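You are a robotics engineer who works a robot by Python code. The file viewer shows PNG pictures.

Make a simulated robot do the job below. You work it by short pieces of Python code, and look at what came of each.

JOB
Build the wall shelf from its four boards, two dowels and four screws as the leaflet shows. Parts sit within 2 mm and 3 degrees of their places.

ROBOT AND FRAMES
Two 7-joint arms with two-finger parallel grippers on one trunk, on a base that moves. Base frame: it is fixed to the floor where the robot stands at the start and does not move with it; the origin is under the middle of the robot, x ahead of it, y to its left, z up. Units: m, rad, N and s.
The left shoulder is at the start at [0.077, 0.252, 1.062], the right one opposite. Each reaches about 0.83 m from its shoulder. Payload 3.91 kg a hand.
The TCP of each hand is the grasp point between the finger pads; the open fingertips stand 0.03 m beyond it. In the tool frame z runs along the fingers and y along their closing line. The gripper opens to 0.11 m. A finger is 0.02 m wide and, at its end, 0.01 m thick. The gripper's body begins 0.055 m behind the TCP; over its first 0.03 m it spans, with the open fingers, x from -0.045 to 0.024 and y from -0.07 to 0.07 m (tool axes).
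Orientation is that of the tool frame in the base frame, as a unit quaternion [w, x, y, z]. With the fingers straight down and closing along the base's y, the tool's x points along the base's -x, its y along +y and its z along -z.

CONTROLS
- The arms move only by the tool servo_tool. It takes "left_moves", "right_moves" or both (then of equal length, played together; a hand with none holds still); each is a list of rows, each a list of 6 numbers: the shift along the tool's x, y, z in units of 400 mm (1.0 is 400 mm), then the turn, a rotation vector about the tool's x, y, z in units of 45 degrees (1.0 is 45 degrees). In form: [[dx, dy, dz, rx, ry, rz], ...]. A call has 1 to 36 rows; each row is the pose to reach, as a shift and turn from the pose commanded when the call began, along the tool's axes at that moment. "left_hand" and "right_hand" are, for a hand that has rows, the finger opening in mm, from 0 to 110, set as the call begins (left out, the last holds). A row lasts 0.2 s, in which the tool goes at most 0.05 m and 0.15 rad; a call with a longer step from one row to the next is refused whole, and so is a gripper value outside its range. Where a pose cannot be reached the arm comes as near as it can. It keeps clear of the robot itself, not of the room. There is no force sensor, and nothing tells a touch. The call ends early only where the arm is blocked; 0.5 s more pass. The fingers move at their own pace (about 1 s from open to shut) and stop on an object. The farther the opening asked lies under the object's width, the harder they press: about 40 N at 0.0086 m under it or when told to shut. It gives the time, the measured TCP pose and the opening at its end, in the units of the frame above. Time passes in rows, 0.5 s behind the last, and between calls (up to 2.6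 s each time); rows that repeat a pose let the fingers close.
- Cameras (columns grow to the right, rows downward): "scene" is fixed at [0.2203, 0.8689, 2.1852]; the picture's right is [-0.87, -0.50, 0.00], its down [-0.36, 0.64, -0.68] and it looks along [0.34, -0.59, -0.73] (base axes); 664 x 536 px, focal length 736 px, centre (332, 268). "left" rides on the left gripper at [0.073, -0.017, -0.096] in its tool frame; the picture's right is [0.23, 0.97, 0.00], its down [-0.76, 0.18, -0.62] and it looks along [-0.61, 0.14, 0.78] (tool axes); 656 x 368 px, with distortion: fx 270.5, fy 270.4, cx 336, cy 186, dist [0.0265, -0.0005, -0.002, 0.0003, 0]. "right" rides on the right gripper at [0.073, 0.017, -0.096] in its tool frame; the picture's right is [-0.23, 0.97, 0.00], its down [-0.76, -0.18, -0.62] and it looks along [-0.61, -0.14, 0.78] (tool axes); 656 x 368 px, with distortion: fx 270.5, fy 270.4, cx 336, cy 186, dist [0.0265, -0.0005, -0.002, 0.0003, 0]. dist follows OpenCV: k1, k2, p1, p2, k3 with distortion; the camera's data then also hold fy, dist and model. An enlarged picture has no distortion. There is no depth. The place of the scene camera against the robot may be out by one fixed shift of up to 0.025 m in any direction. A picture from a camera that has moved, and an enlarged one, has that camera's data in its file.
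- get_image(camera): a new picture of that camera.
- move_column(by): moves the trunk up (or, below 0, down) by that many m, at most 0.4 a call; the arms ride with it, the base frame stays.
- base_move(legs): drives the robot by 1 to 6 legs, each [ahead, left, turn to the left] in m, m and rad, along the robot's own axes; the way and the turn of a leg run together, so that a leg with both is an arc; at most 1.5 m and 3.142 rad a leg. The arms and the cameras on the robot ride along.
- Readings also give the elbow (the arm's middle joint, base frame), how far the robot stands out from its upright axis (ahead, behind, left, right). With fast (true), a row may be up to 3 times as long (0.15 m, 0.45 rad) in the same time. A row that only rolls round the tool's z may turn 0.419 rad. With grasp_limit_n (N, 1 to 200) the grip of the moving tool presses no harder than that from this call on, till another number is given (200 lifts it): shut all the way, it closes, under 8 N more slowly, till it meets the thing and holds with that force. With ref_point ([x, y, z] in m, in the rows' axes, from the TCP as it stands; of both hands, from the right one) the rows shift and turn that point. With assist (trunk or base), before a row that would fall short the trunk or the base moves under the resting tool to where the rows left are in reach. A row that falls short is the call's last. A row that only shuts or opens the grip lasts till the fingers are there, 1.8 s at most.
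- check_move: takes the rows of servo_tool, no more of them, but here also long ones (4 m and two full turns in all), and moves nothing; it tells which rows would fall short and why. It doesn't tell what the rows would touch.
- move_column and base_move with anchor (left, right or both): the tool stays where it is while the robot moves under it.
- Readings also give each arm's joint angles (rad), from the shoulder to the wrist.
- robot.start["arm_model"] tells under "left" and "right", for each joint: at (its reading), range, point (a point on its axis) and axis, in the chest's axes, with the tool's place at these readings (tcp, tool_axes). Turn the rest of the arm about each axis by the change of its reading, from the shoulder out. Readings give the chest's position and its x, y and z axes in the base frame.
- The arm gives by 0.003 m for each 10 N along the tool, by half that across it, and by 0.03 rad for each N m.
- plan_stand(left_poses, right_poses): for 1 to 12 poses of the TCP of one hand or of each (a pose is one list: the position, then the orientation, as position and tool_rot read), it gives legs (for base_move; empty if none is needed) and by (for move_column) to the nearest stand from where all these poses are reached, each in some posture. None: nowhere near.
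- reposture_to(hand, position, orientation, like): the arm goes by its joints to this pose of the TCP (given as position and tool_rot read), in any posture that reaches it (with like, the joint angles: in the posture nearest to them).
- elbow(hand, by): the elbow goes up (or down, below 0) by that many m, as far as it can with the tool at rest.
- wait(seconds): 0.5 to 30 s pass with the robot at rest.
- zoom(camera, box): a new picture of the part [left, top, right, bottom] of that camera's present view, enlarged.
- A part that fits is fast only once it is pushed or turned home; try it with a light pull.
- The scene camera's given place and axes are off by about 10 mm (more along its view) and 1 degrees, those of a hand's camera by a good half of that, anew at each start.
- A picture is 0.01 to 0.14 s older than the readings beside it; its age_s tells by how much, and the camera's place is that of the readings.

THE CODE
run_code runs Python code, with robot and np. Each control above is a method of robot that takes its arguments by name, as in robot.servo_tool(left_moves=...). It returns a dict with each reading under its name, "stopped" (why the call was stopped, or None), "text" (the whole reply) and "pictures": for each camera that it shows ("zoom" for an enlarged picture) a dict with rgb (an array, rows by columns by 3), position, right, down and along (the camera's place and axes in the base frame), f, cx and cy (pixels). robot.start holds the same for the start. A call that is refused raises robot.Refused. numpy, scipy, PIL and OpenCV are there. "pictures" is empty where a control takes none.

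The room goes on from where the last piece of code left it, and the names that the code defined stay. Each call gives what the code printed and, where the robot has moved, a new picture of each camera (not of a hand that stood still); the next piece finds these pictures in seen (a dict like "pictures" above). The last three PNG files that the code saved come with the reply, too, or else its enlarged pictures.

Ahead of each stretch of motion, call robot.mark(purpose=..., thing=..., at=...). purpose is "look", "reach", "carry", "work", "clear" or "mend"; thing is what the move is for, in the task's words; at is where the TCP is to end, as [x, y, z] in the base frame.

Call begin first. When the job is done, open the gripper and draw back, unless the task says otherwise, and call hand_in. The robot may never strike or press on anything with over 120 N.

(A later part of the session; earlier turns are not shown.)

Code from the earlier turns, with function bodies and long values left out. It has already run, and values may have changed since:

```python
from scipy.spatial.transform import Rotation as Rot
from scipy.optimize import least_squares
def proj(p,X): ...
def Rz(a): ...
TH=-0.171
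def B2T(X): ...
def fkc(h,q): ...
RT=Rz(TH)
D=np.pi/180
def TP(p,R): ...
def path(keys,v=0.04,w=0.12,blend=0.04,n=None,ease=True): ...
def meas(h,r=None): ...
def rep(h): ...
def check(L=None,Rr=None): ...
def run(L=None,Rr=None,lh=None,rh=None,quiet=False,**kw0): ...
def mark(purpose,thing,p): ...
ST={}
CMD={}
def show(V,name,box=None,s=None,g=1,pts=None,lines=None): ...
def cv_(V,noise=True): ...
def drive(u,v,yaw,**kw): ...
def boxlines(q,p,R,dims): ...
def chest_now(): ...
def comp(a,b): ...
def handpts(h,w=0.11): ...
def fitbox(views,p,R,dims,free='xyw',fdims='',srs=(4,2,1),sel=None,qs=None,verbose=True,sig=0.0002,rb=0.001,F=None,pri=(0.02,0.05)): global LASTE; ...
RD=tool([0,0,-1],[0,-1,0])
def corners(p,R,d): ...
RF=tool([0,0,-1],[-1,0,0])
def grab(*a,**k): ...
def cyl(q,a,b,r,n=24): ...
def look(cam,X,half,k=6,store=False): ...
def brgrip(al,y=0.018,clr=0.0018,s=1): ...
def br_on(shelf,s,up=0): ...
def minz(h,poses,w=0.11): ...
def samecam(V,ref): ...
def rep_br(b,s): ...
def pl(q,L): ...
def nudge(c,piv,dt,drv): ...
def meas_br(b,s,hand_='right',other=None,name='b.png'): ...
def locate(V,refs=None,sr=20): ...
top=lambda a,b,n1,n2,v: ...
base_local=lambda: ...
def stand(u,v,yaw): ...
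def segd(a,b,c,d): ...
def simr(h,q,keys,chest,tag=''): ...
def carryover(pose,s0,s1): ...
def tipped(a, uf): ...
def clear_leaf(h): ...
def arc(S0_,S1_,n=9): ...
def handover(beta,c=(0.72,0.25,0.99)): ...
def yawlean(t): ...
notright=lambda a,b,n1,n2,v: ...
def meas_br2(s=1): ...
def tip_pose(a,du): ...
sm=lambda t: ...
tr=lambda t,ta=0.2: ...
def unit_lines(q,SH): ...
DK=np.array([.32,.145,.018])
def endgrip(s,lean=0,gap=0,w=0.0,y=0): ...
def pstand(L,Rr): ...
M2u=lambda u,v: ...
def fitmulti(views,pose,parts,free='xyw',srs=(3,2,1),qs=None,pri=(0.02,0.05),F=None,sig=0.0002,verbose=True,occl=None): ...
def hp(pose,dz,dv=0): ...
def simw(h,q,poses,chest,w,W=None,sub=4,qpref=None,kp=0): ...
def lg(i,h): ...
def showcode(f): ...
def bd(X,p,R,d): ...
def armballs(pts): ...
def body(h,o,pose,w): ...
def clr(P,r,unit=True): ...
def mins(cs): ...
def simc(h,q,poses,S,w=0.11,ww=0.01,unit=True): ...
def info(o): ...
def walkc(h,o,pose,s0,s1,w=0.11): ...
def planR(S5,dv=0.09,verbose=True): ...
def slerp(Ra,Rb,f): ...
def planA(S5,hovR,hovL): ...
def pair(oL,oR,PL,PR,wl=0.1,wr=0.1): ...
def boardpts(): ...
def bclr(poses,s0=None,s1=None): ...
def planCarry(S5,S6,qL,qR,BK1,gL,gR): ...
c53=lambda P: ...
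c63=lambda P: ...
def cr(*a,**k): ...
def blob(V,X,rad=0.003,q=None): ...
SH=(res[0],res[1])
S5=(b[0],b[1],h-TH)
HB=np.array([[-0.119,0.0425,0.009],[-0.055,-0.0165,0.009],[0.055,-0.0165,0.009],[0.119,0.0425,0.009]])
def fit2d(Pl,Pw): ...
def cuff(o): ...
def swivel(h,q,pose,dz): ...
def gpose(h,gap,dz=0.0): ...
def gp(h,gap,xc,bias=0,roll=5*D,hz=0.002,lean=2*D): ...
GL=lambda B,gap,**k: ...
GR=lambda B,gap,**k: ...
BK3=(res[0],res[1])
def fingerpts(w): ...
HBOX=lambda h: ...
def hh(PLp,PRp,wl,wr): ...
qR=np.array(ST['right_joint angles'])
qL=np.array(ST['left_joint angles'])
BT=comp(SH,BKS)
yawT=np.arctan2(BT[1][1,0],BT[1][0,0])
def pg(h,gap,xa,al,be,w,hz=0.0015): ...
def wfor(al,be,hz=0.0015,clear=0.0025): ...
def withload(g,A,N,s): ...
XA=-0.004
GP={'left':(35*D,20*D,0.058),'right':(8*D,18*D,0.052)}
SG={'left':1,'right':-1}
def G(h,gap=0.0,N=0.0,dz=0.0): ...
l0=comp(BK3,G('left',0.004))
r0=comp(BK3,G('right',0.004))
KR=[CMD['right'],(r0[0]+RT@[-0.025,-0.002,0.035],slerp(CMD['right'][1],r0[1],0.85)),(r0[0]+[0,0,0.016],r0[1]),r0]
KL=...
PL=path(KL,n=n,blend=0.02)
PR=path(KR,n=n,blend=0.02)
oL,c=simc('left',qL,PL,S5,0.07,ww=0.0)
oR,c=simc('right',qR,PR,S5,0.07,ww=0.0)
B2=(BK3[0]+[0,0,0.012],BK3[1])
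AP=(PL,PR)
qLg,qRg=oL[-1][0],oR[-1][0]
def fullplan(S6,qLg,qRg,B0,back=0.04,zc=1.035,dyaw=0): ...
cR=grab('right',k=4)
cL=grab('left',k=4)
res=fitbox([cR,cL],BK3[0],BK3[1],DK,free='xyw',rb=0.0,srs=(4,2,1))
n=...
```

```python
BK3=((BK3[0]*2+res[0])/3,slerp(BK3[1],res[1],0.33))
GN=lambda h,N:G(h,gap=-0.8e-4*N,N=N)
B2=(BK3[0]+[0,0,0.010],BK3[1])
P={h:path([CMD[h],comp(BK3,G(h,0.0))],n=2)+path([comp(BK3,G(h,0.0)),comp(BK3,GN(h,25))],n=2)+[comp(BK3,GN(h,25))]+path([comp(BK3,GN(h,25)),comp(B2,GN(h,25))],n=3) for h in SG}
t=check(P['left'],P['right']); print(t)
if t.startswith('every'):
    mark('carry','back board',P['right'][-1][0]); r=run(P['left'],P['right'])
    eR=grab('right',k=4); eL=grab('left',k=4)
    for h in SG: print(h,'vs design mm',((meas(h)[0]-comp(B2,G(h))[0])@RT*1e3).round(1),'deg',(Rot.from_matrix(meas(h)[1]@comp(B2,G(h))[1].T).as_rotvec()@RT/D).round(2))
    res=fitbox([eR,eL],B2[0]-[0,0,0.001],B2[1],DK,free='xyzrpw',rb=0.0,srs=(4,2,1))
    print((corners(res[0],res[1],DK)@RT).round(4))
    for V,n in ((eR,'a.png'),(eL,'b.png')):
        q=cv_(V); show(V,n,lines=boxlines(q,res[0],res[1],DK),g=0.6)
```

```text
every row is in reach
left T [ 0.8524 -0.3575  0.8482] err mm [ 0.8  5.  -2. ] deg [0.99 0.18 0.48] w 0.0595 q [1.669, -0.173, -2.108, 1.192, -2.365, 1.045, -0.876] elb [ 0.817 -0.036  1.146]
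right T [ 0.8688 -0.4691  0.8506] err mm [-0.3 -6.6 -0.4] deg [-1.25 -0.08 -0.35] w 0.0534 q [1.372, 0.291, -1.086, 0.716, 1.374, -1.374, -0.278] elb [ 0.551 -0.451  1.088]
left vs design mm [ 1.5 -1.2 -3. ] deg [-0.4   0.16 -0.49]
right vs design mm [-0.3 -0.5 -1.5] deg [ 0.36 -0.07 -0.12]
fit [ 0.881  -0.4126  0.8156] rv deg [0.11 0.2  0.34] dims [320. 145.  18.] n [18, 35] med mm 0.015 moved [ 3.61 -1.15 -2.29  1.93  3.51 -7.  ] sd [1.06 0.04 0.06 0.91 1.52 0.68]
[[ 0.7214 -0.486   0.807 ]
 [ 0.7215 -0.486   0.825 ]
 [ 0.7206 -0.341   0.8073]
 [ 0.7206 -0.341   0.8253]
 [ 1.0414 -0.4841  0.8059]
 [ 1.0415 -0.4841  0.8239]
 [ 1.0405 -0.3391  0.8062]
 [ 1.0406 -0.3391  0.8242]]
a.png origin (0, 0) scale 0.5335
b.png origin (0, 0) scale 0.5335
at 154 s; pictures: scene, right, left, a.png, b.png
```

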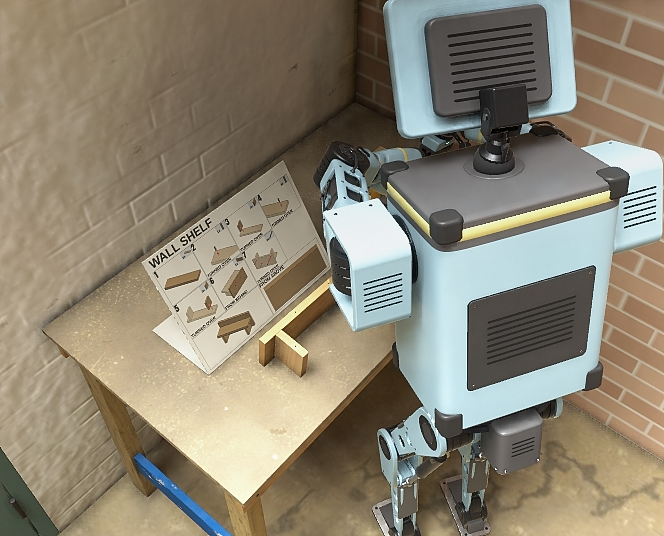

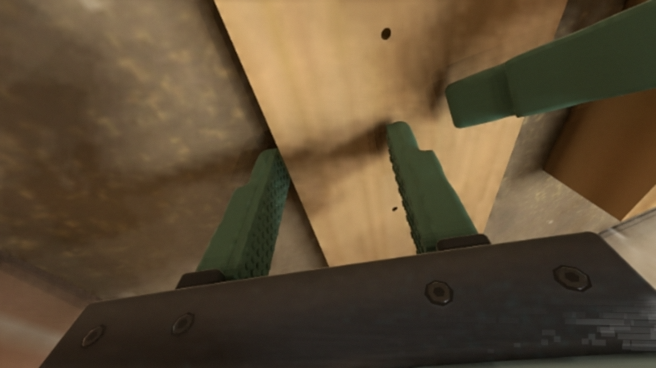

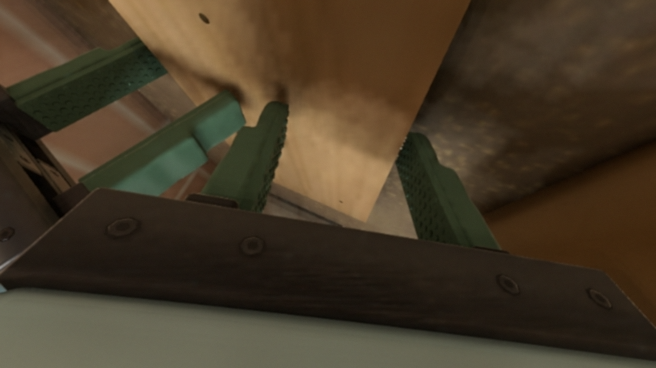

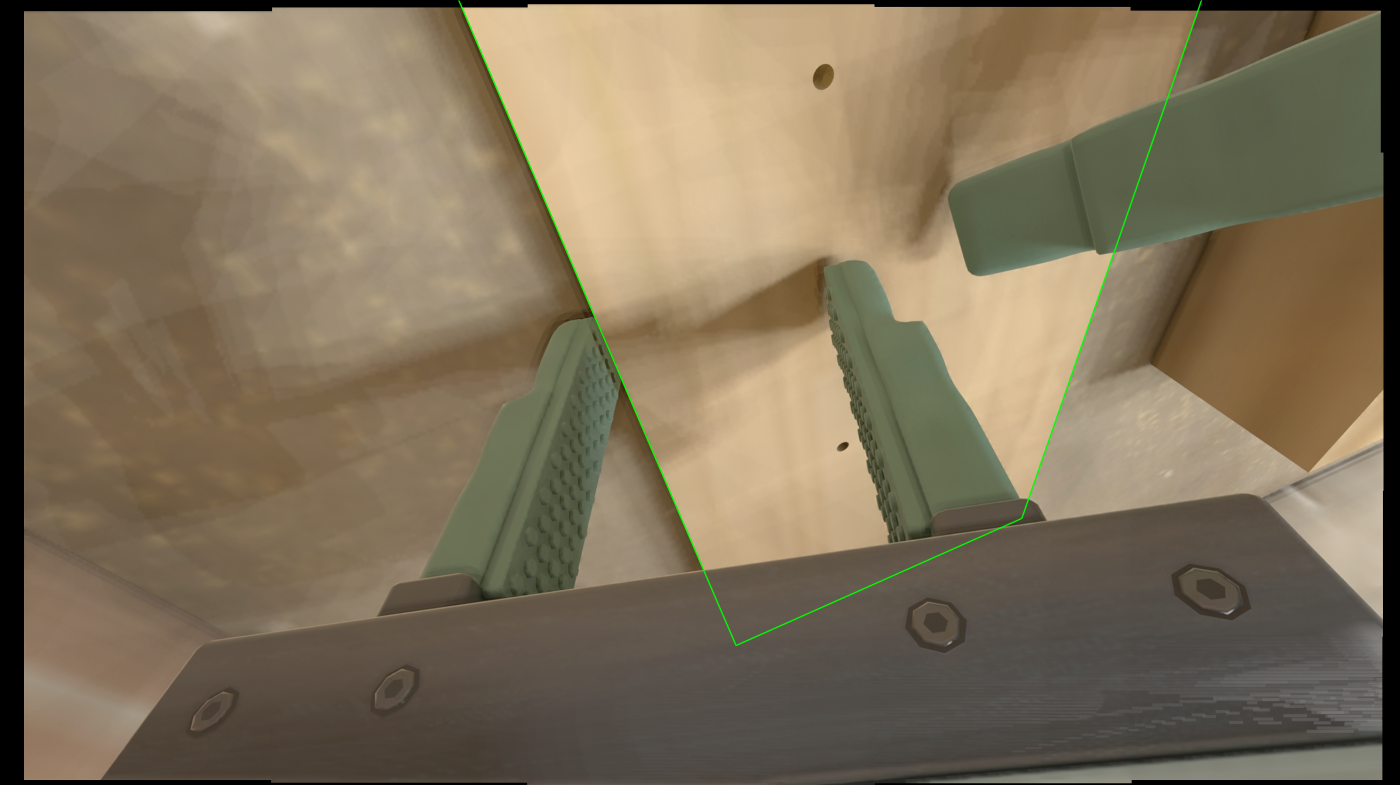

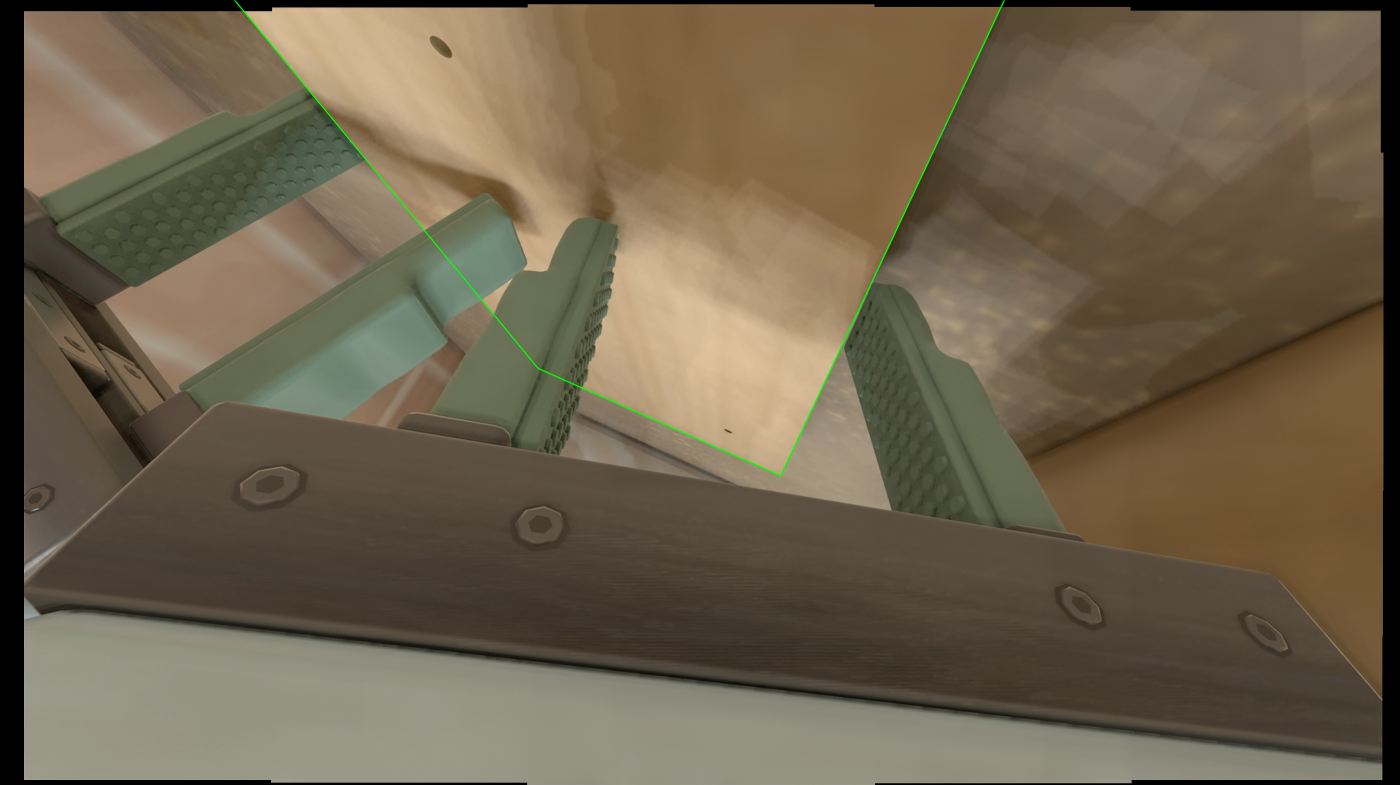

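```python
fR=grab('right',k=4); fL=grab('left',k=4)
print(eR['clock'],fR['clock'])
for A_,B_,ids in ((eR,fR,(1,2)),(eL,fL,(1,3))):
    for i in ids:
        X=res[0]+res[1]@HB[i]
        print(A_['cam'],i,blob(A_,X,0.004).round(2),blob(B_,X,0.004).round(2),proj(cv_(A_),X).round(1))
```

```text
154.4 154.4
right 1 [1542.87  143.59] [1542.87  143.59] [[1543.1  164.7]]
right 2 [1579.39  836.62] [1579.38  836.63] [[1579.2  843.7]]
left 1 [826.21  87.45] [826.22  87.45] [[832.9 102.8]]
left 3 [1364.1   807.68] [1364.09  807.68] [[1364.4  808.5]]
at 154 s; pictures: 1510_zoom.png, 1511_zoom.png, 1512_zoom.png
```

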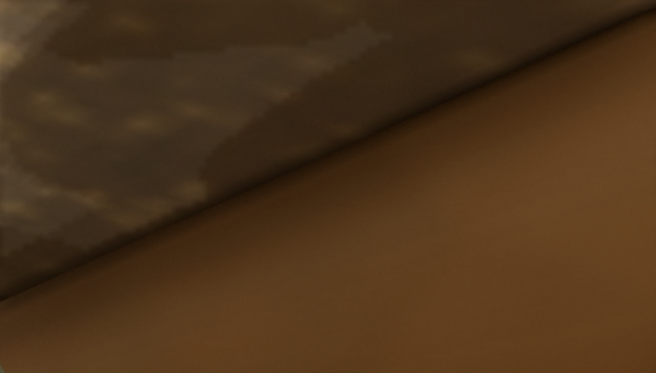

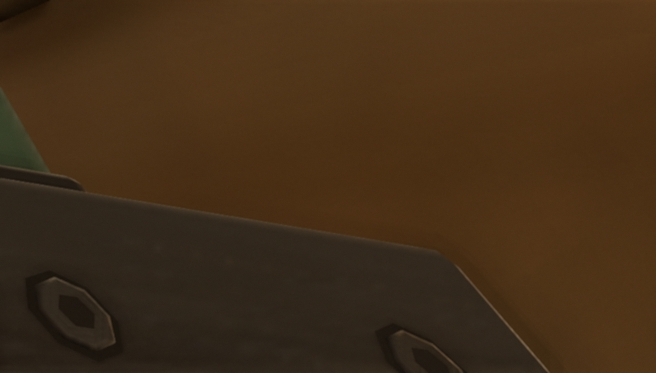

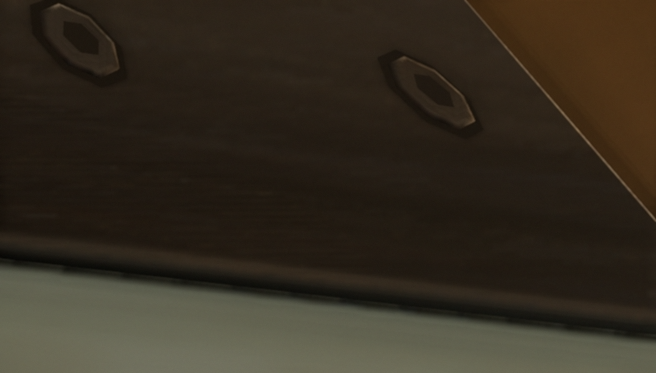

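```python
def GN(h,N):
    g=G(h,gap=-0.8e-4*N,N=N)
    return (g[0]+[0,0,(1e-4 if h=='left' else 0.4e-4)*(N-25)],g[1])
NC=43
B3=(BK3[0]+RT@[0.001,0,0.065],BK3[1])
P={h:path([CMD[h],comp((B2[0]+[0,0,0.003],B2[1]),GN(h,NC))],n=2,ease=False)+path([comp((B2[0]+[0,0,0.003],B2[1]),GN(h,NC)),comp(B3,GN(h,NC))],n=4) for h in SG}
t=check(P['left'],P['right']); print(t)
def boardfit(views,B0,ids,sig=0.00015,pri=(0.001,0.003)):
    """board pose from its holes and edges in two hand views"""
    res=fitbox(views,B0[0],B0[1],DK,free='xyzrpw',rb=0.0,srs=(4,2),verbose=False); B=(res[0],res[1])
    qs=[cv_(V) for V in views]; obs=[]
    for V,q,I in zip(views,qs,ids):
        for i in I:
            uv=blob(V,B[0]+B[1]@HB[i],0.0045)
            if not np.isnan(uv[0]): obs.append((q,i,uv))
    def f(x):
        p=B[0]+B[1]@x[:3]; R=B[1]@Rot.from_rotvec(x[3:]).as_matrix(); out=[]
        for q,i,uv in obs:
            X=p+R@HB[i]; out+=list((proj(q,X)[0]-uv)*((X-q['position'])@q['along'])/q['f']/sig)
        return np.r_[out,x[:3]/[0.01,0.0003,0.0003],x[3:]/[0.002,0.004,0.002]]
    s=least_squares(f,np.zeros(6),loss='soft_l1',x_scale=1e-3); x=s.x
    print('holes',len(obs),'res',(s.fun[:-6]*sig*1e3).round(2),'moved',(x*1e3).round(1))
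    return (B[0]+B[1]@x[:3],B[1]@Rot.from_rotvec(x[3:]).as_matrix())
def dpose(A_,B_): 
    return 'mm %s deg %s'%(((A_[0]-B_[0])@B_[1]*1e3).round(2),(Rot.from_matrix(B_[1].T@A_[1]).as_rotvec()/D).round(2))
Bm2=boardfit([eR,eL],B2,[(1,2),(1,3)]); print('at 25 N',dpose(Bm2,B2))
if t.startswith('every'):
    mark('carry','back board',P['right'][-1][0]); r=run(P['left'],P['right'])
    gR_=grab('right',k=4); gL_=grab('left',k=4)
    for h in SG: print(h,'vs design',dpose((meas(h)[0],meas(h)[1]@G(h)[1].T),(comp(B3,G(h))[0],B3[1])))
    Bm3=boardfit([gR_,gL_],(B3[0]-[0,0,0.003],B3[1]),[(1,2),(1,3)]); print('now',dpose(Bm3,B3))
    for V,n in ((gR_,'a.png'),(gL_,'b.png')):
        q=cv_(V); show(V,n,lines=boxlines(q,Bm3[0],Bm3[1],DK),g=0.6,s=0.35)
```

```text
every row is in reach
holes 4 res [ 0.04  0.06  0.03  0.11 -0.03 -0.13  0.03 -0.06] moved [-1.7  0.1  0.   0.6 -1.4 -0.6]
at 25 N mm [ 1.76 -1.05 -3.25] deg [ 0.14  0.11 -0.44]
left T [ 0.8535 -0.3593  0.9051] err mm [ 0.3  7.6 -1.2] deg [1.97 0.2  0.78] w 0.0601 q [1.78, -0.131, -2.049, 1.309, -2.29, 1.107, -0.913] elb [ 0.83  -0.029  1.187]
right T [ 0.8681 -0.4699  0.9045] err mm [ -2.1 -11.9  -1.4] deg [-2.01  0.06 -1.16] w 0.0546 q [1.429, 0.363, -1.1, 0.867, 1.421, -1.452, -0.162] elb [ 0.54  -0.469  1.105]
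left vs design mm [ 1.62 -3.09 -1.05] deg [-0.42  0.19 -0.88]
right vs design mm [-1.94 -1.34 -2.56] deg [ 0.75  0.07 -0.78]
holes 4 res [ 0.12  0.07  0.33  1.61  0.01 -0.55  0.02 -0.56] moved [-4.9 -0.4  0.   2.3 -5.9 -0.1]
now mm [ 1.95 -2.79 -2.91] deg [-0.01  0.06 -1.35]
a.png origin (0, 0) scale 0.35
b.png origin (0, 0) scale 0.35
at 156 s; pictures: scene, right, left, a.png, b.png
```

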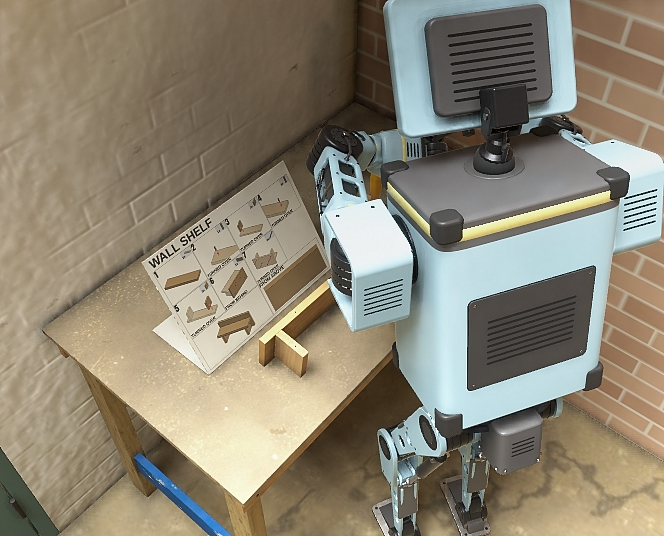

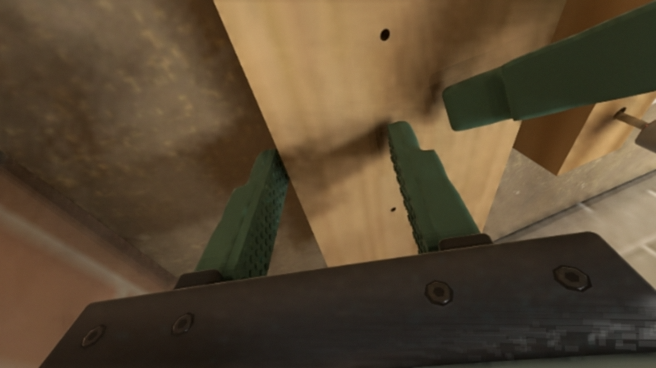

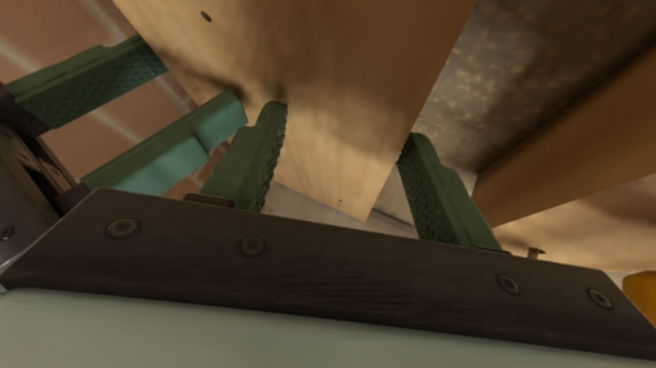

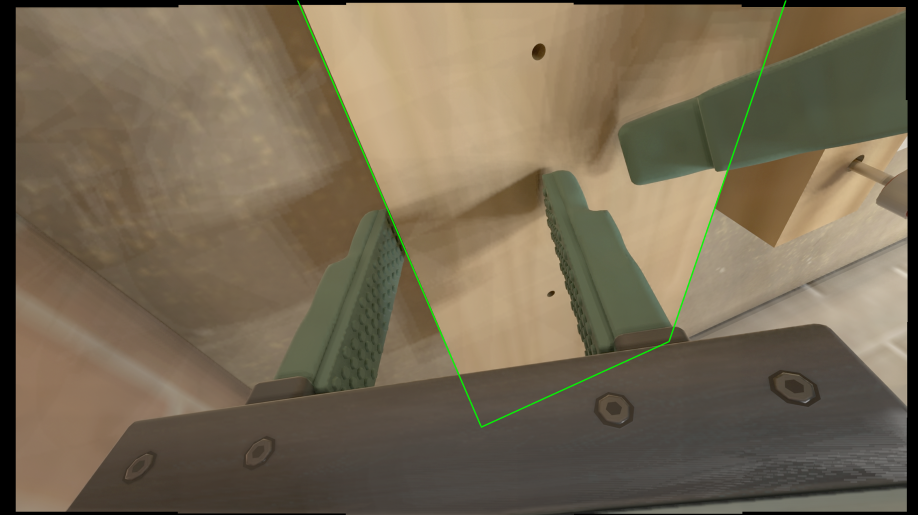

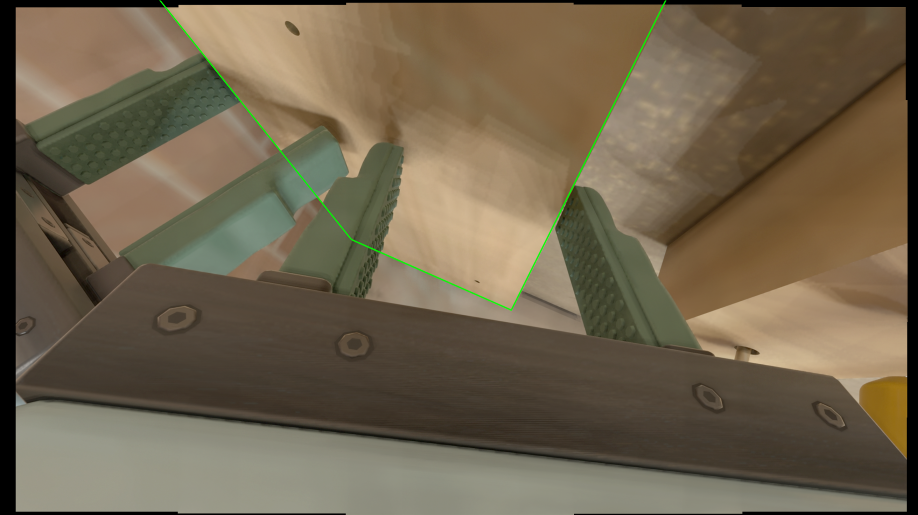

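```python
qL=np.array(ST['left_joint angles']); qR=np.array(ST['right_joint angles'])
AX=SH[1][:,0]
def screwposes(S):
    Rd=np.stack([ -BT[1][:,0],BT[1][:,1],-BT[1][:,2]],1)   # down the screw axis, camera to the right
    out=[]
    for i in (3,2,1,0):
        X=BT[0]+BT[1]@HB[i]; out.append((X+AX*0.17,Rd))
    out.append(TP((0.95,-0.227,1.06),RD)); out.append(TP((0.95,-0.227,0.96),RD)); out.append(TP((0.6945,-0.42,0.95),RD)); out.append(TP((0.6945,-0.42,0.868),RD))
    return out
for S6,bk in [((0.33,0.05,5*D),0.03),((0.33,0.08,12*D),0.05),((0.32,0.04,18*D),0.07)]:
    print('==',S6); Bs,B2_=fullplan(S6,qL,qR,B3,back=bk)
    q_=np.array([1.5,0.09,-1.26,1.13,1.37,-1.61,-0.42]); sp=screwposes(S6)
    for P_ in sp:
        o=simw('right',q_,[P_],stand(*S6),0.0); q_=o[-1][0]; print('   ',info(o))
    Bl=Bs[2::4]+[Bs[-1]]+[carryover(B2_[-1],S6,S5)]
    park=carryover(TP((0.62,0.42,1.05),RF),S6,S5)
    Ls=[comp(b,GN('left',NC)) for b in Bl]; Rs=[comp(b,GN('right',NC)) for b in Bl]
    Ls+=[park]*5; Rs+=[Rs[-1]]+[carryover(p,S6,S5) for p in sp[:4]]
    print(check(Ls,Rs))
```

```text
== (0.33, 0.05, 0.08726646259971647)
liftL 15 q [ 2.06 -0.06 -1.75  1.93 -1.63  1.98  0.15] elb [ 0.841 -0.013  1.287] reach 0.537 err 0.0000 limmargin 0.03 {'block': 0.056, 'rack': 0.098, 'screws': 0.08, 'yel': 0.019, 'red': 0.07, 'leaf': 0.142, 'wall': 0.221, 'unit': 0.168}
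liftR q [ 1.62  0.13 -1.15  1.35  1.6  -1.86 -0.27] elb [ 0.607 -0.421  1.159] reach 0.601 err 0.0000 limmargin 0.15 {'block': 0.157, 'rack': 0.162, 'screws': 0.161, 'yel': 0.032, 'red': 0.077, 'leaf': 0.206, 'wall': 0.031, 'unit': 0.211}
 pair 0.024 board {'block': 0.079, 'rack': 0.051, 'screws': 0.034, 'yel': 0.028, 'red': 0.028, 'leaf': 0.057, 'wall': 0.139, 'unit': 0.126}
 walk board {'block': 0.156, 'rack': 0.203, 'screws': 0.18, 'yel': 0.03, 'red': 0.062, 'leaf': 0.035, 'wall': 0.267, 'unit': 0.125}
 WL {'block': 0.182, 'rack': 0.236, 'screws': 0.228, 'yel': 0.093, 'red': 0.166, 'leaf': 0.196, 'wall': 0.326, 'unit': 0.135}
 WR {'block': 0.157, 'rack': 0.248, 'screws': 0.237, 'yel': 0.031, 'red': 0.075, 'leaf': 0.086, 'wall': 0.131, 'unit': 0.129}
placeL q [ 1.86 -0.14 -2.05  1.81 -1.95  1.81  0.25] elb [0.673 0.257 1.213] reach 0.444 err 0.0000 limmargin 0.04 {'block': 0.195, 'rack': 0.254, 'screws': 0.256, 'yel': 0.216, 'red': 0.282, 'leaf': 0.155, 'wall': 0.538, 'unit': 0.028}
placeR q [ 1.48  0.14 -1.28  1.28  1.38 -1.63 -0.41] elb [ 0.7  -0.19  1.11] reach 0.550 err 0.0000 limmargin 0.17 {'block': 0.191, 'rack': 0.224, 'screws': 0.207, 'yel': 0.115, 'red': 0.18, 'leaf': 0.06, 'wall': 0.354, 'unit': 0.02}
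 pair 0.024
    q [ 1.74 -0.25 -1.32  1.41  1.29 -1.85  0.13] elb [ 0.689 -0.065  1.195] reach 0.527 err 0.0000 limmargin 0.15
    q [ 1.74 -0.05 -1.29  1.49  1.31 -1.85  0.  ] elb [ 0.71  -0.127  1.195] reach 0.512 err 0.0000 limmargin 0.15
    q [ 1.69  0.27 -1.23  1.83  1.37 -1.9   0.02] elb [ 0.716 -0.233  1.18 ] reach 0.438 err 0.0000 limmargin 0.11
    q [ 1.63  0.45 -1.19  2.17  1.44 -1.94  0.18] elb [ 0.702 -0.292  1.165] reach 0.352 err 0.0000 limmargin 0.07
    q [ 1.69  0.66 -1.17  1.18  1.33 -1.8  -1.02] elb [ 0.678 -0.359  1.188] reach 0.566 err 0.0000 limmargin 0.21
    q [ 1.53  0.66 -1.21  1.15  1.28 -1.62 -1.04] elb [ 0.67  -0.358  1.145] reach 0.570 err 0.0000 limmargin 0.39
    q [ 1.15  1.65 -1.18  2.04  1.48 -1.28 -1.08] elb [ 0.422 -0.533  1.231] reach 0.387 err 0.0000 limmargin 0.48
    q [ 1.05  1.55 -1.29  1.94  1.36 -1.1  -1.05] elb [ 0.445 -0.529  1.203] reach 0.413 err 0.0000 limmargin 0.58
every row is in reach
== (0.33, 0.08, 0.20943951023931956)
liftL 14 q [ 2.05 -0.28 -1.72  1.78 -1.65  1.99  0.1 ] elb [ 0.79  -0.066  1.281] reach 0.537 err 0.0000 limmargin 0.02 {'block': 0.056, 'rack': 0.098, 'screws': 0.08, 'yel': 0.019, 'red': 0.07, 'leaf': 0.142, 'wall': 0.221, 'unit': 0.189}
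liftR q [ 1.54  0.42 -1.08  1.68  1.66 -1.86 -0.11] elb [ 0.539 -0.491  1.141] reach 0.601 err 0.0000 limmargin 0.15 {'block': 0.166, 'rack': 0.162, 'screws': 0.161, 'yel': 0.084, 'red': 0.154, 'leaf': 0.295, 'wall': 0.031, 'unit': 0.257}
 pair 0.024 board {'block': 0.079, 'rack': 0.051, 'screws': 0.033, 'yel': 0.028, 'red': 0.028, 'leaf': 0.143, 'wall': 0.139, 'unit': 0.129}
 walk board {'block': 0.156, 'rack': 0.203, 'screws': 0.18, 'yel': 0.03, 'red': 0.061, 'leaf': 0.076, 'wall': 0.214, 'unit': 0.125}
 WL {'block': 0.197, 'rack': 0.216, 'screws': 0.202, 'yel': 0.134, 'red': 0.212, 'leaf': 0.23, 'wall': 0.288, 'unit': 0.139}
 WR {'block': 0.157, 'rack': 0.216, 'screws': 0.2, 'yel': 0.045, 'red': 0.115, 'leaf': 0.117, 'wall': 0.061, 'unit': 0.126}
placeL q [ 1.86 -0.33 -2.04  1.62 -1.94  1.78  0.14] elb [0.638 0.263 1.211] reach 0.484 err 0.0000 limmargin 0.03 {'block': 0.195, 'rack': 0.254, 'screws': 0.256, 'yel': 0.216, 'red': 0.282, 'leaf': 0.155, 'wall': 0.531, 'unit': 0.028}
placeR q [ 1.42  0.39 -1.21  1.52  1.39 -1.65 -0.32] elb [ 0.724 -0.201  1.098] reach 0.505 err 0.0000 limmargin 0.16 {'block': 0.171, 'rack': 0.21, 'screws': 0.194, 'yel': 0.089, 'red': 0.157, 'leaf': 0.06, 'wall': 0.344, 'unit': 0.02}
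 pair 0.023
    q [ 1.7  -0.03 -1.29  1.65  1.32 -1.9   0.26] elb [ 0.73  -0.057  1.183] reach 0.478 err 0.0000 limmargin 0.11
    q [ 1.7   0.18 -1.25  1.72  1.34 -1.9   0.12] elb [ 0.746 -0.125  1.184] reach 0.464 err 0.0000 limmargin 0.11
    q [ 1.65  0.5  -1.18  2.02  1.41 -1.93  0.1 ] elb [ 0.739 -0.231  1.173] reach 0.391 err 0.0000 limmargin 0.08
    q [ 1.59  0.68 -1.13  2.34  1.5  -1.94  0.24] elb [ 0.719 -0.29   1.165] reach 0.306 err 0.0000 limmargin 0.06
    q [ 1.6   0.93 -1.08  1.34  1.36 -1.82 -1.01] elb [ 0.681 -0.362  1.182] reach 0.539 err 0.0000 limmargin 0.19
    q [ 1.44  0.92 -1.13  1.32  1.31 -1.61 -1.02] elb [ 0.672 -0.362  1.145] reach 0.543 err 0.0000 limmargin 0.39
    q [ 1.04  1.91 -1.25  2.03  1.6  -1.06 -1.2 ] elb [ 0.433 -0.489  1.289] reach 0.388 err 0.0000 limmargin 0.48
    q [ 0.97  1.77 -1.37  1.93  1.47 -0.89 -1.14] elb [ 0.467 -0.491  1.254] reach 0.413 err 0.0000 limmargin 0.58
every row is in reach
== (0.32, 0.04, 0.3141592653589793)
liftL 13 q [ 2.06 -0.28 -1.71  1.83 -1.68  1.97  0.05] elb [ 0.789 -0.066  1.284] reach 0.537 err 0.0000 limmargin 0.04 {'block': 0.056, 'rack': 0.098, 'screws': 0.08, 'yel': 0.019, 'red': 0.07, 'leaf': 0.142, 'wall': 0.221, 'unit': 0.189}
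liftR q [ 1.52  0.49 -1.06  1.76  1.67 -1.83  0.  ] elb [ 0.521 -0.505  1.137] reach 0.601 err 0.0000 limmargin 0.18 {'block': 0.169, 'rack': 0.162, 'screws': 0.161, 'yel': 0.102, 'red': 0.173, 'leaf': 0.31, 'wall': 0.031, 'unit': 0.264}
 pair 0.024 board {'block': 0.079, 'rack': 0.051, 'screws': 0.034, 'yel': 0.029, 'red': 0.028, 'leaf': 0.148, 'wall': 0.139, 'unit': 0.133}
 walk board {'block': 0.156, 'rack': 0.203, 'screws': 0.18, 'yel': 0.03, 'red': 0.055, 'leaf': 0.08, 'wall': 0.216, 'unit': 0.125}
 WL {'block': 0.201, 'rack': 0.217, 'screws': 0.203, 'yel': 0.142, 'red': 0.22, 'leaf': 0.236, 'wall': 0.301, 'unit': 0.141}
 WR {'block': 0.158, 'rack': 0.211, 'screws': 0.193, 'yel': 0.052, 'red': 0.124, 'leaf': 0.128, 'wall': 0.047, 'unit': 0.126}
placeL q [ 1.87 -0.31 -2.05  1.65 -2.01  1.73  0.05] elb [0.608 0.261 1.215] reach 0.480 err 0.0000 limmargin 0.06 {'block': 0.195, 'rack': 0.254, 'screws': 0.256, 'yel': 0.216, 'red': 0.282, 'leaf': 0.155, 'wall': 0.52, 'unit': 0.028}
placeR q [ 1.41  0.42 -1.2   1.51  1.38 -1.63 -0.26] elb [ 0.741 -0.208  1.099] reach 0.508 err 0.0000 limmargin 0.18 {'block': 0.166, 'rack': 0.21, 'screws': 0.195, 'yel': 0.076, 'red': 0.144, 'leaf': 0.06, 'wall': 0.326, 'unit': 0.02}
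 pair 0.024
    q [ 1.71 -0.02 -1.28  1.57  1.31 -1.89  0.27] elb [ 0.734 -0.057  1.186] reach 0.496 err 0.0000 limmargin 0.11
    q [ 1.71  0.19 -1.25  1.66  1.33 -1.9   0.15] elb [ 0.756 -0.125  1.186] reach 0.476 err 0.0000 limmargin 0.11
    q [ 1.65  0.51 -1.18  2.    1.41 -1.94  0.17] elb [ 0.759 -0.23   1.174] reach 0.397 err 0.0000 limmargin 0.07
    q [ 1.59  0.67 -1.13  2.32  1.5  -1.95  0.34] elb [ 0.747 -0.284  1.165] reach 0.311 err 0.0000 limmargin 0.05
    q [ 1.56  1.02 -1.06  1.44  1.38 -1.81 -0.9 ] elb [ 0.697 -0.39   1.181] reach 0.521 err 0.0000 limmargin 0.19
    q [ 1.4   1.02 -1.11  1.42  1.33 -1.6  -0.92] elb [ 0.689 -0.391  1.147] reach 0.525 err 0.0000 limmargin 0.40
    q [ 1.02  2.02 -1.31  2.15  1.58 -0.97 -1.08] elb [ 0.457 -0.512  1.314] reach 0.358 err 0.0000 limmargin 0.36
    q [ 0.96  1.85 -1.45  2.05  1.41 -0.81 -0.99] elb [ 0.496 -0.516  1.274] reach 0.385 err 0.0000 limmargin 0.47
every row is in reach
at 156 s; pictures: scene
```

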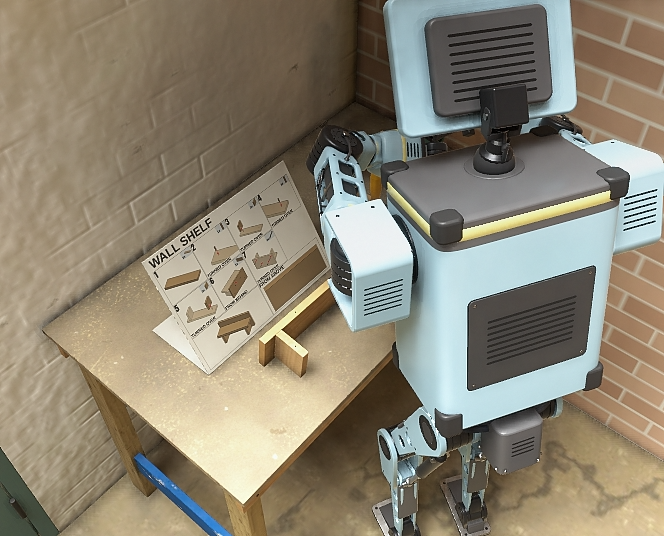

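```python
S6=(0.31,0.06,14*D)
Bs,B2_=fullplan(S6,qL,qR,B3,back=0.05,dyaw=-15*D,zc=1.037)
hv5=Bs[-1]
Bs=path([B3,(np.r_[B3[0][:2],1.03]+RT@[-0.025,0.0,0],B3[1]),hv5],v=0.028,w=0.08)
PL=[comp(b,GN('left',NC)) for b in Bs]; PR=[comp(b,GN('right',NC)) for b in Bs]
oL,c=simc('left',qL,[comp(b,G('left')) for b in Bs],S5,0.058,ww=0); print(len(Bs),info(oL),c)
oR,c2=simc('right',qR,[comp(b,G('right')) for b in Bs],S5,0.052,ww=0); print(info(oR),c2); print(bclr(Bs))
t=check(PL,PR); print(t)
```

```text
liftL 12 q [ 2.1  -0.16 -1.74  1.95 -1.79  1.86 -0.14] elb [ 0.817 -0.037  1.299] reach 0.537 err 0.0000 limmargin 0.14 {'block': 0.056, 'rack': 0.098, 'screws': 0.08, 'yel': 0.019, 'red': 0.07, 'leaf': 0.142, 'wall': 0.221, 'unit': 0.189}
liftR q [ 1.53  0.49 -1.05  1.71  1.64 -1.79  0.13] elb [ 0.521 -0.505  1.14 ] reach 0.601 err 0.0000 limmargin 0.22 {'block': 0.169, 'rack': 0.162, 'screws': 0.161, 'yel': 0.102, 'red': 0.165, 'leaf': 0.3, 'wall': 0.031, 'unit': 0.269}
 pair 0.024 board {'block': 0.079, 'rack': 0.051, 'screws': 0.034, 'yel': 0.031, 'red': 0.03, 'leaf': 0.13, 'wall': 0.139, 'unit': 0.157}
 walk board {'block': 0.158, 'rack': 0.205, 'screws': 0.182, 'yel': 0.032, 'red': 0.032, 'leaf': 0.047, 'wall': 0.227, 'unit': 0.127}
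 WL {'block': 0.192, 'rack': 0.219, 'screws': 0.205, 'yel': 0.12, 'red': 0.196, 'leaf': 0.221, 'wall': 0.329, 'unit': 0.139}
 WR {'block': 0.159, 'rack': 0.217, 'screws': 0.201, 'yel': 0.042, 'red': 0.113, 'leaf': 0.12, 'wall': 0.047, 'unit': 0.128}
placeL q [ 1.85 -0.3  -2.04  1.6  -1.99  1.75  0.06] elb [0.613 0.264 1.21 ] reach 0.489 err 0.0000 limmargin 0.10 {'block': 0.195, 'rack': 0.254, 'screws': 0.256, 'yel': 0.216, 'red': 0.282, 'leaf': 0.155, 'wall': 0.541, 'unit': 0.028}
placeR q [ 1.44  0.37 -1.22  1.43  1.39 -1.64 -0.35] elb [ 0.716 -0.198  1.104] reach 0.523 err 0.0000 limmargin 0.22 {'block': 0.179, 'rack': 0.216, 'screws': 0.199, 'yel': 0.099, 'red': 0.165, 'leaf': 0.06, 'wall': 0.318, 'unit': 0.02}
 pair 0.024
15 q [ 2.1  -0.16 -1.74  1.95 -1.79  1.86 -0.14] elb [ 0.817 -0.037  1.298] reach 0.537 err 0.0000 limmargin 0.14 {'block': 0.054, 'rack': 0.096, 'screws': 0.077, 'yel': 0.019, 'red': 0.071, 'leaf': 0.142, 'wall': 0.221, 'unit': 0.188}
q [ 1.53  0.49 -1.05  1.71  1.64 -1.79  0.13] elb [ 0.521 -0.505  1.14 ] reach 0.601 err 0.0000 limmargin 0.22 {'block': 0.169, 'rack': 0.16, 'screws': 0.159, 'yel': 0.102, 'red': 0.165, 'leaf': 0.3, 'wall': 0.031, 'unit': 0.269}
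{'block': 0.079, 'rack': 0.049, 'screws': 0.031, 'yel': 0.029, 'red': 0.028, 'leaf': 0.13, 'wall': 0.139, 'unit': 0.157}
every row is in reach
at 156 s; pictures: scene
```

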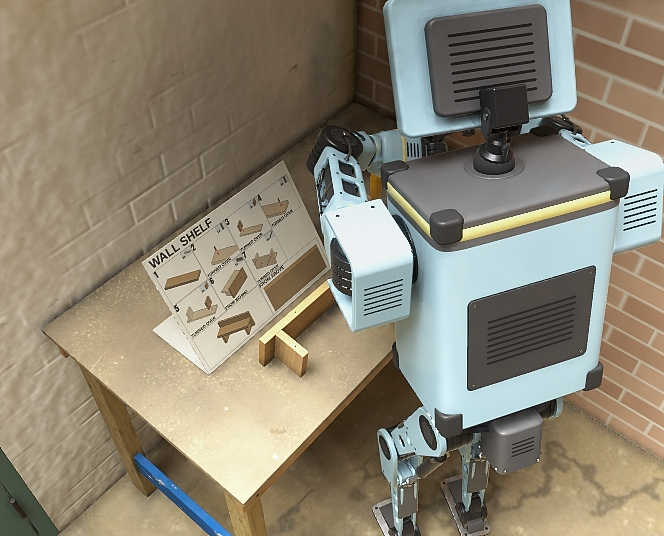

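```python
mark('carry','back board',PR[-1][0]); r=run(PL,PR); BC=hv5
gR_=grab('right',k=3); gL_=grab('left',k=3)
for h in SG: print(h,'vs design',dpose((meas(h)[0],meas(h)[1]@G(h)[1].T),(comp(BC,G(h))[0],BC[1])))
Bm=boardfit([gR_,gL_],(BC[0]-[0,0,0.003],BC[1]),[(1,2),(1,3)]); print('now',dpose(Bm,BC))
print(bclr([carryover(Bm,S5,s) for s in arc(S5,S6,20)]))
```

```text
left T [ 0.7027 -0.2208  1.068 ] err mm [-3.7  8.4 -1.4] deg [1.83 1.13 0.74] w 0.0607 q [2.222, -0.183, -1.812, 1.95, -1.724, 1.735, -0.131] elb [ 0.804 -0.032  1.33 ]
right T [ 0.7691 -0.3103  1.0697] err mm [ 3.8 -9.4  0.7] deg [-1.88 -0.88 -1.11] w 0.0549 q [1.56, 0.51, -1.093, 1.712, 1.672, -1.758, 0.131] elb [ 0.513 -0.508  1.147]
left vs design mm [ 2.11 -1.46 -1.25] deg [-0.24  0.09 -0.93]
right vs design mm [-1.08  0.48 -0.46] deg [ 0.7   0.14 -0.73]
holes 4 res [ 0.05  0.46  0.07 -0.03 -0.1  -0.17 -0.02 -0.01] moved [-0.7  0.3 -0.2  0.  -0.5 -1.6]
now mm [ 1.75 -0.41 -2.3 ] deg [ 0.87  0.97 -0.9 ]
{'block': 0.152, 'rack': 0.203, 'screws': 0.181, 'yel': 0.027, 'red': 0.026, 'leaf': 0.043, 'wall': 0.229, 'unit': 0.121}
at 160 s; pictures: scene, right, left, 1606_zoom.png, 1607_zoom.png, 1608_zoom.png
```

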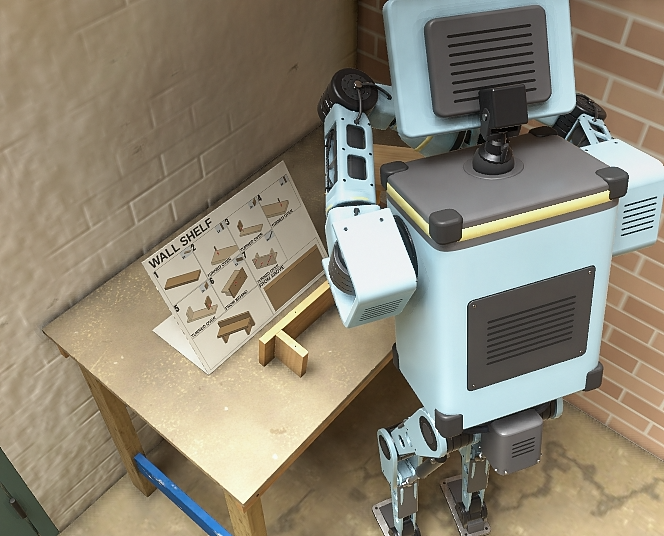

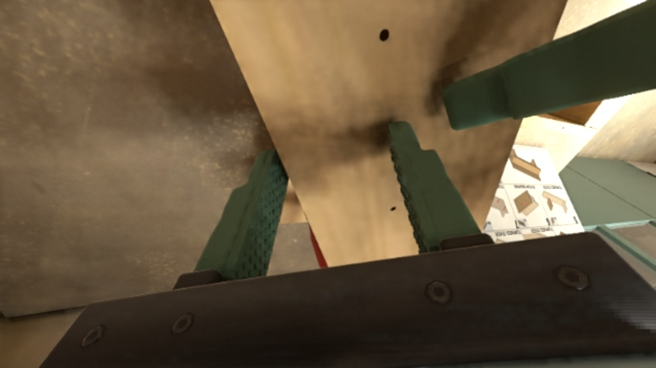

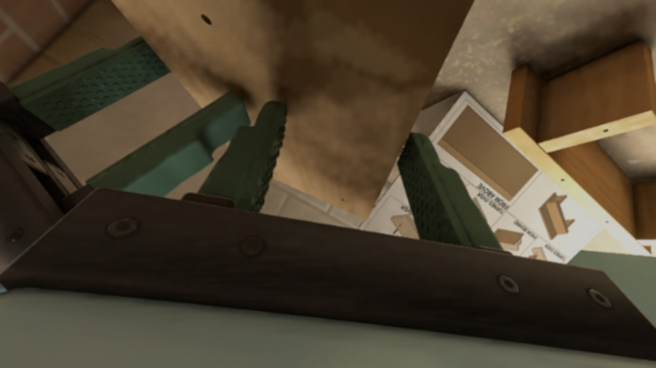

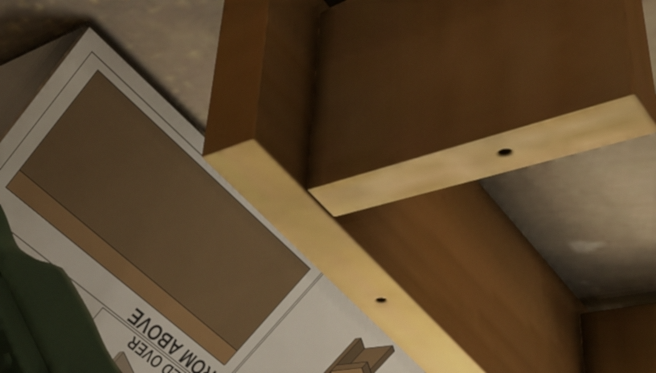

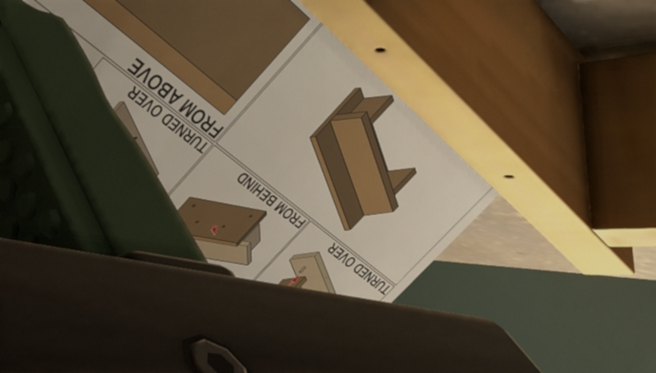

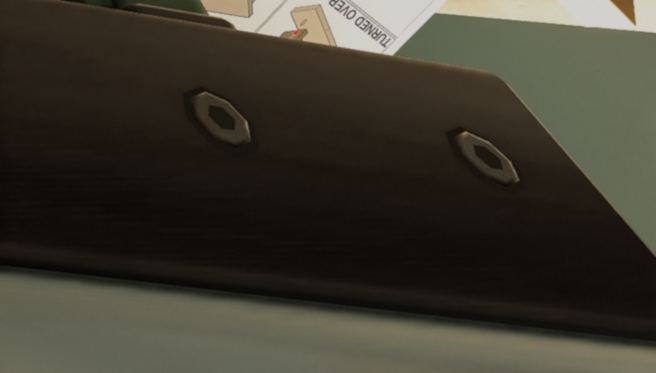

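```python
def base_now():
    x,y,h=ST['robot x, y, heading']; b=B2T(np.array([x,y,0])); return (float(b[0]),float(b[1]),h-TH)
S5=base_now(); C0=dict(CMD); M0={h:meas(h) for h in SG}
mark('carry','back board',carryover(CMD['right'],S5,S6)[0])
r=drive(*S6); S6=base_now(); print(S6)
for h in SG:
    CMD[h]=carryover(C0[h],S5,S6); rep(h)
BC=carryover(BC,S5,S6)
```

```text
base [0.309  0.0603 0.    ] 0.23600000000000002 None
(0.30895298801457716, 0.06025264472921093, 0.23600000000000002)
left T [0.6545 0.0936 1.0691] err mm [-7.6  5.6 -0.3] deg [0.52 2.16 0.8 ] w 0.0607 q [2.22, -0.182, -1.812, 1.95, -1.726, 1.733, -0.133] elb [0.6  0.3  1.33]
right T [0.7664 0.0774 1.0698] err mm [12.2  0.3  0.8] deg [-0.8  -1.97 -1.  ] w 0.0549 q [1.56, 0.51, -1.093, 1.712, 1.672, -1.758, 0.131] elb [ 0.72  -0.238  1.147]
at 163 s; pictures: scene, right, left
```

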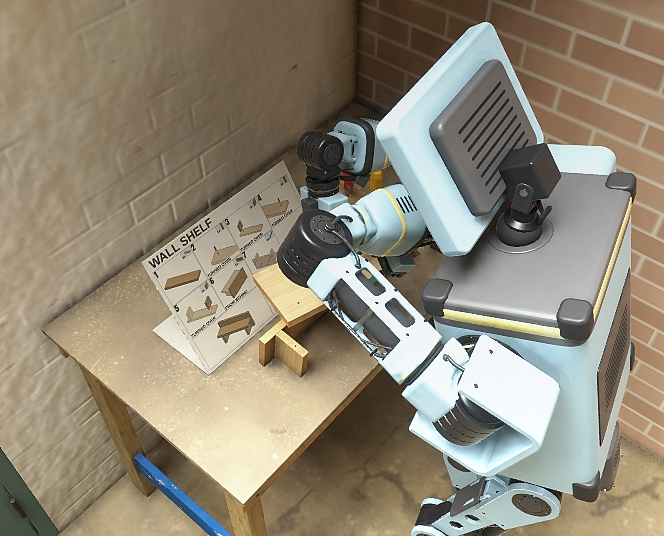

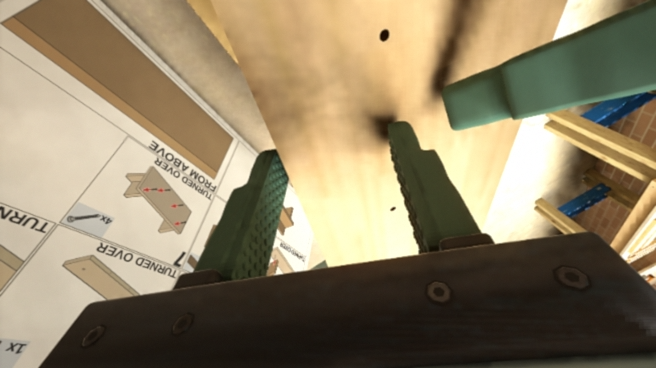

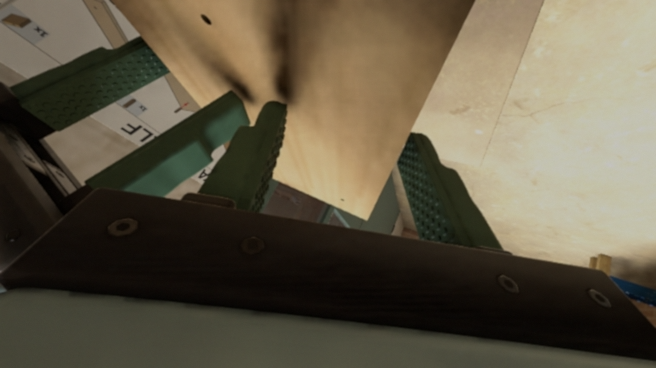

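```python
ch,cp=chest_now(); qR=np.array(ST['right_joint angles']); qL=np.array(ST['left_joint angles'])
pts=fkc('right',qR)[2]@ch.T+cp; sh=pts[1]; wl_=(pts[5]-meas('right')[0])@meas('right')[1]
wc=CMD['right'][0]+CMD['right'][1]@wl_; print('wrist meas-cmd',((pts[5]-wc)@RT*1e3).round(1))
import re
for az in (5,-25,-55):
    d=RT@np.array([np.cos(az*D),np.sin(az*D),0]); tgt=sh+0.68*d
    P_=(CMD['right'][0]+tgt-wc,CMD['right'][1])
    print(az,'if rebased extra',round(float((pts[5]-wc)@d)*1e3,1),check(None,[P_]))
print(r['text'][:400])
```

```text
wrist meas-cmd [5.4 1.8 3.2]
5 if rebased extra 5.5 right hand would fall short: row 1 (row 1: the arm is stretched; short by 0.05 m and 0.0 rad; no clear posture reaches the last pose from here; it does with the base 0.1 m ahead and 0.0 to the left; it does with the tool turned by [-0.227, -0.471, -0.07] rad about the base axes; with assist the robot looks for a place from which the rows are in reach)
-25 if rebased extra 4.1 right hand would fall short: row 1 (row 1: the arm is stretched; short by 0.054 m and 0.0 rad; no clear posture reaches the last pose from here; it does with the base 0.071 m ahead and -0.071 to the left; it does with the tool turned by [-0.227, -0.471, -0.07] rad about the base axes; with assist the robot looks for a place from which the rows are in reach)
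-55 if rebased extra 1.6 right hand would fall short: row 1 (row 1: joint 6 at its end (1 is at the shoulder); short by 0.048 m and 0.0 rad; no clear posture reaches the last pose from here; it does with the base 0.0 m ahead and -0.1 to the left; it does with the tool turned by [-0.489, -0.192, 0.07] rad about the base axes; with assist the robot looks for a place from which the rows are in reach)
clock: 163.3
left_position: [0.6609, -0.0191, 1.0691]
left_tool_rot: [0.339, -0.445, 0.829, 0.011]
left_width: 0.0607
left_joint angles: [2.22, -0.182, -1.812, 1.95, -1.726, 1.733, -0.133]
left_elbow: [0.6424, 0.1935, 1.3305]
right_position: [0.7684, -0.0541, 1.0698]
right_tool_rot: [-0.027, -0.523, 0.834, 0.173]
right_width: 0.0549
right_joint angles: [1.56, 0.51, -1.093, 1.712, 1.672, -1.758, 0.
at 164 s; pictures: scene
```

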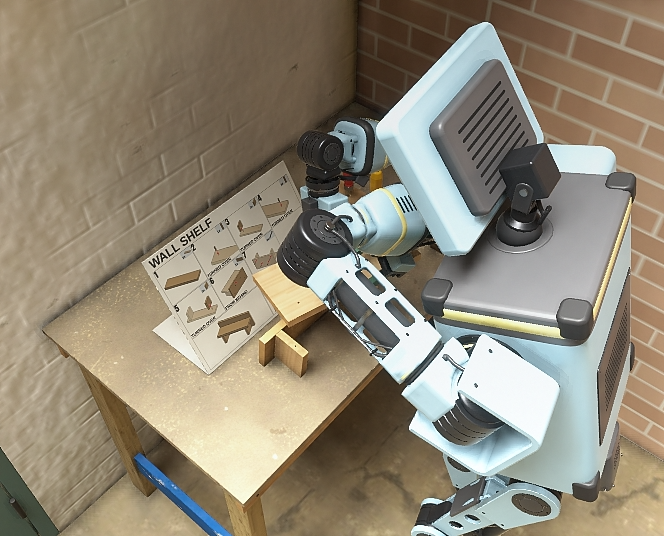

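```python
y=BC[1][:,1]
print('model gap now',hh(CMD['left'],CMD['right'],0.058,0.052),'measured',hh(meas('left'),meas('right'),0.058,0.052))
for dd in (0.004,0.008,0.012,0.016,0.02,0.025,0.03,0.04):
    t=check([(CMD['left'][0]-y*dd/2,CMD['left'][1])],[(CMD['right'][0]+y*dd/2,CMD['right'][1])]); print(dd,t[:110])
    if not t.startswith('every'): break
```

```text
model gap now 0.0058 measured 0.0182
0.004 every row is in reach
0.008 every row is in reach
0.012 every row is in reach
0.016 every row is in reach
0.02 every row is in reach
0.025 every row is in reach
0.03 every row is in reach
0.04 every row is in reach
at 164 s; pictures: scene
```

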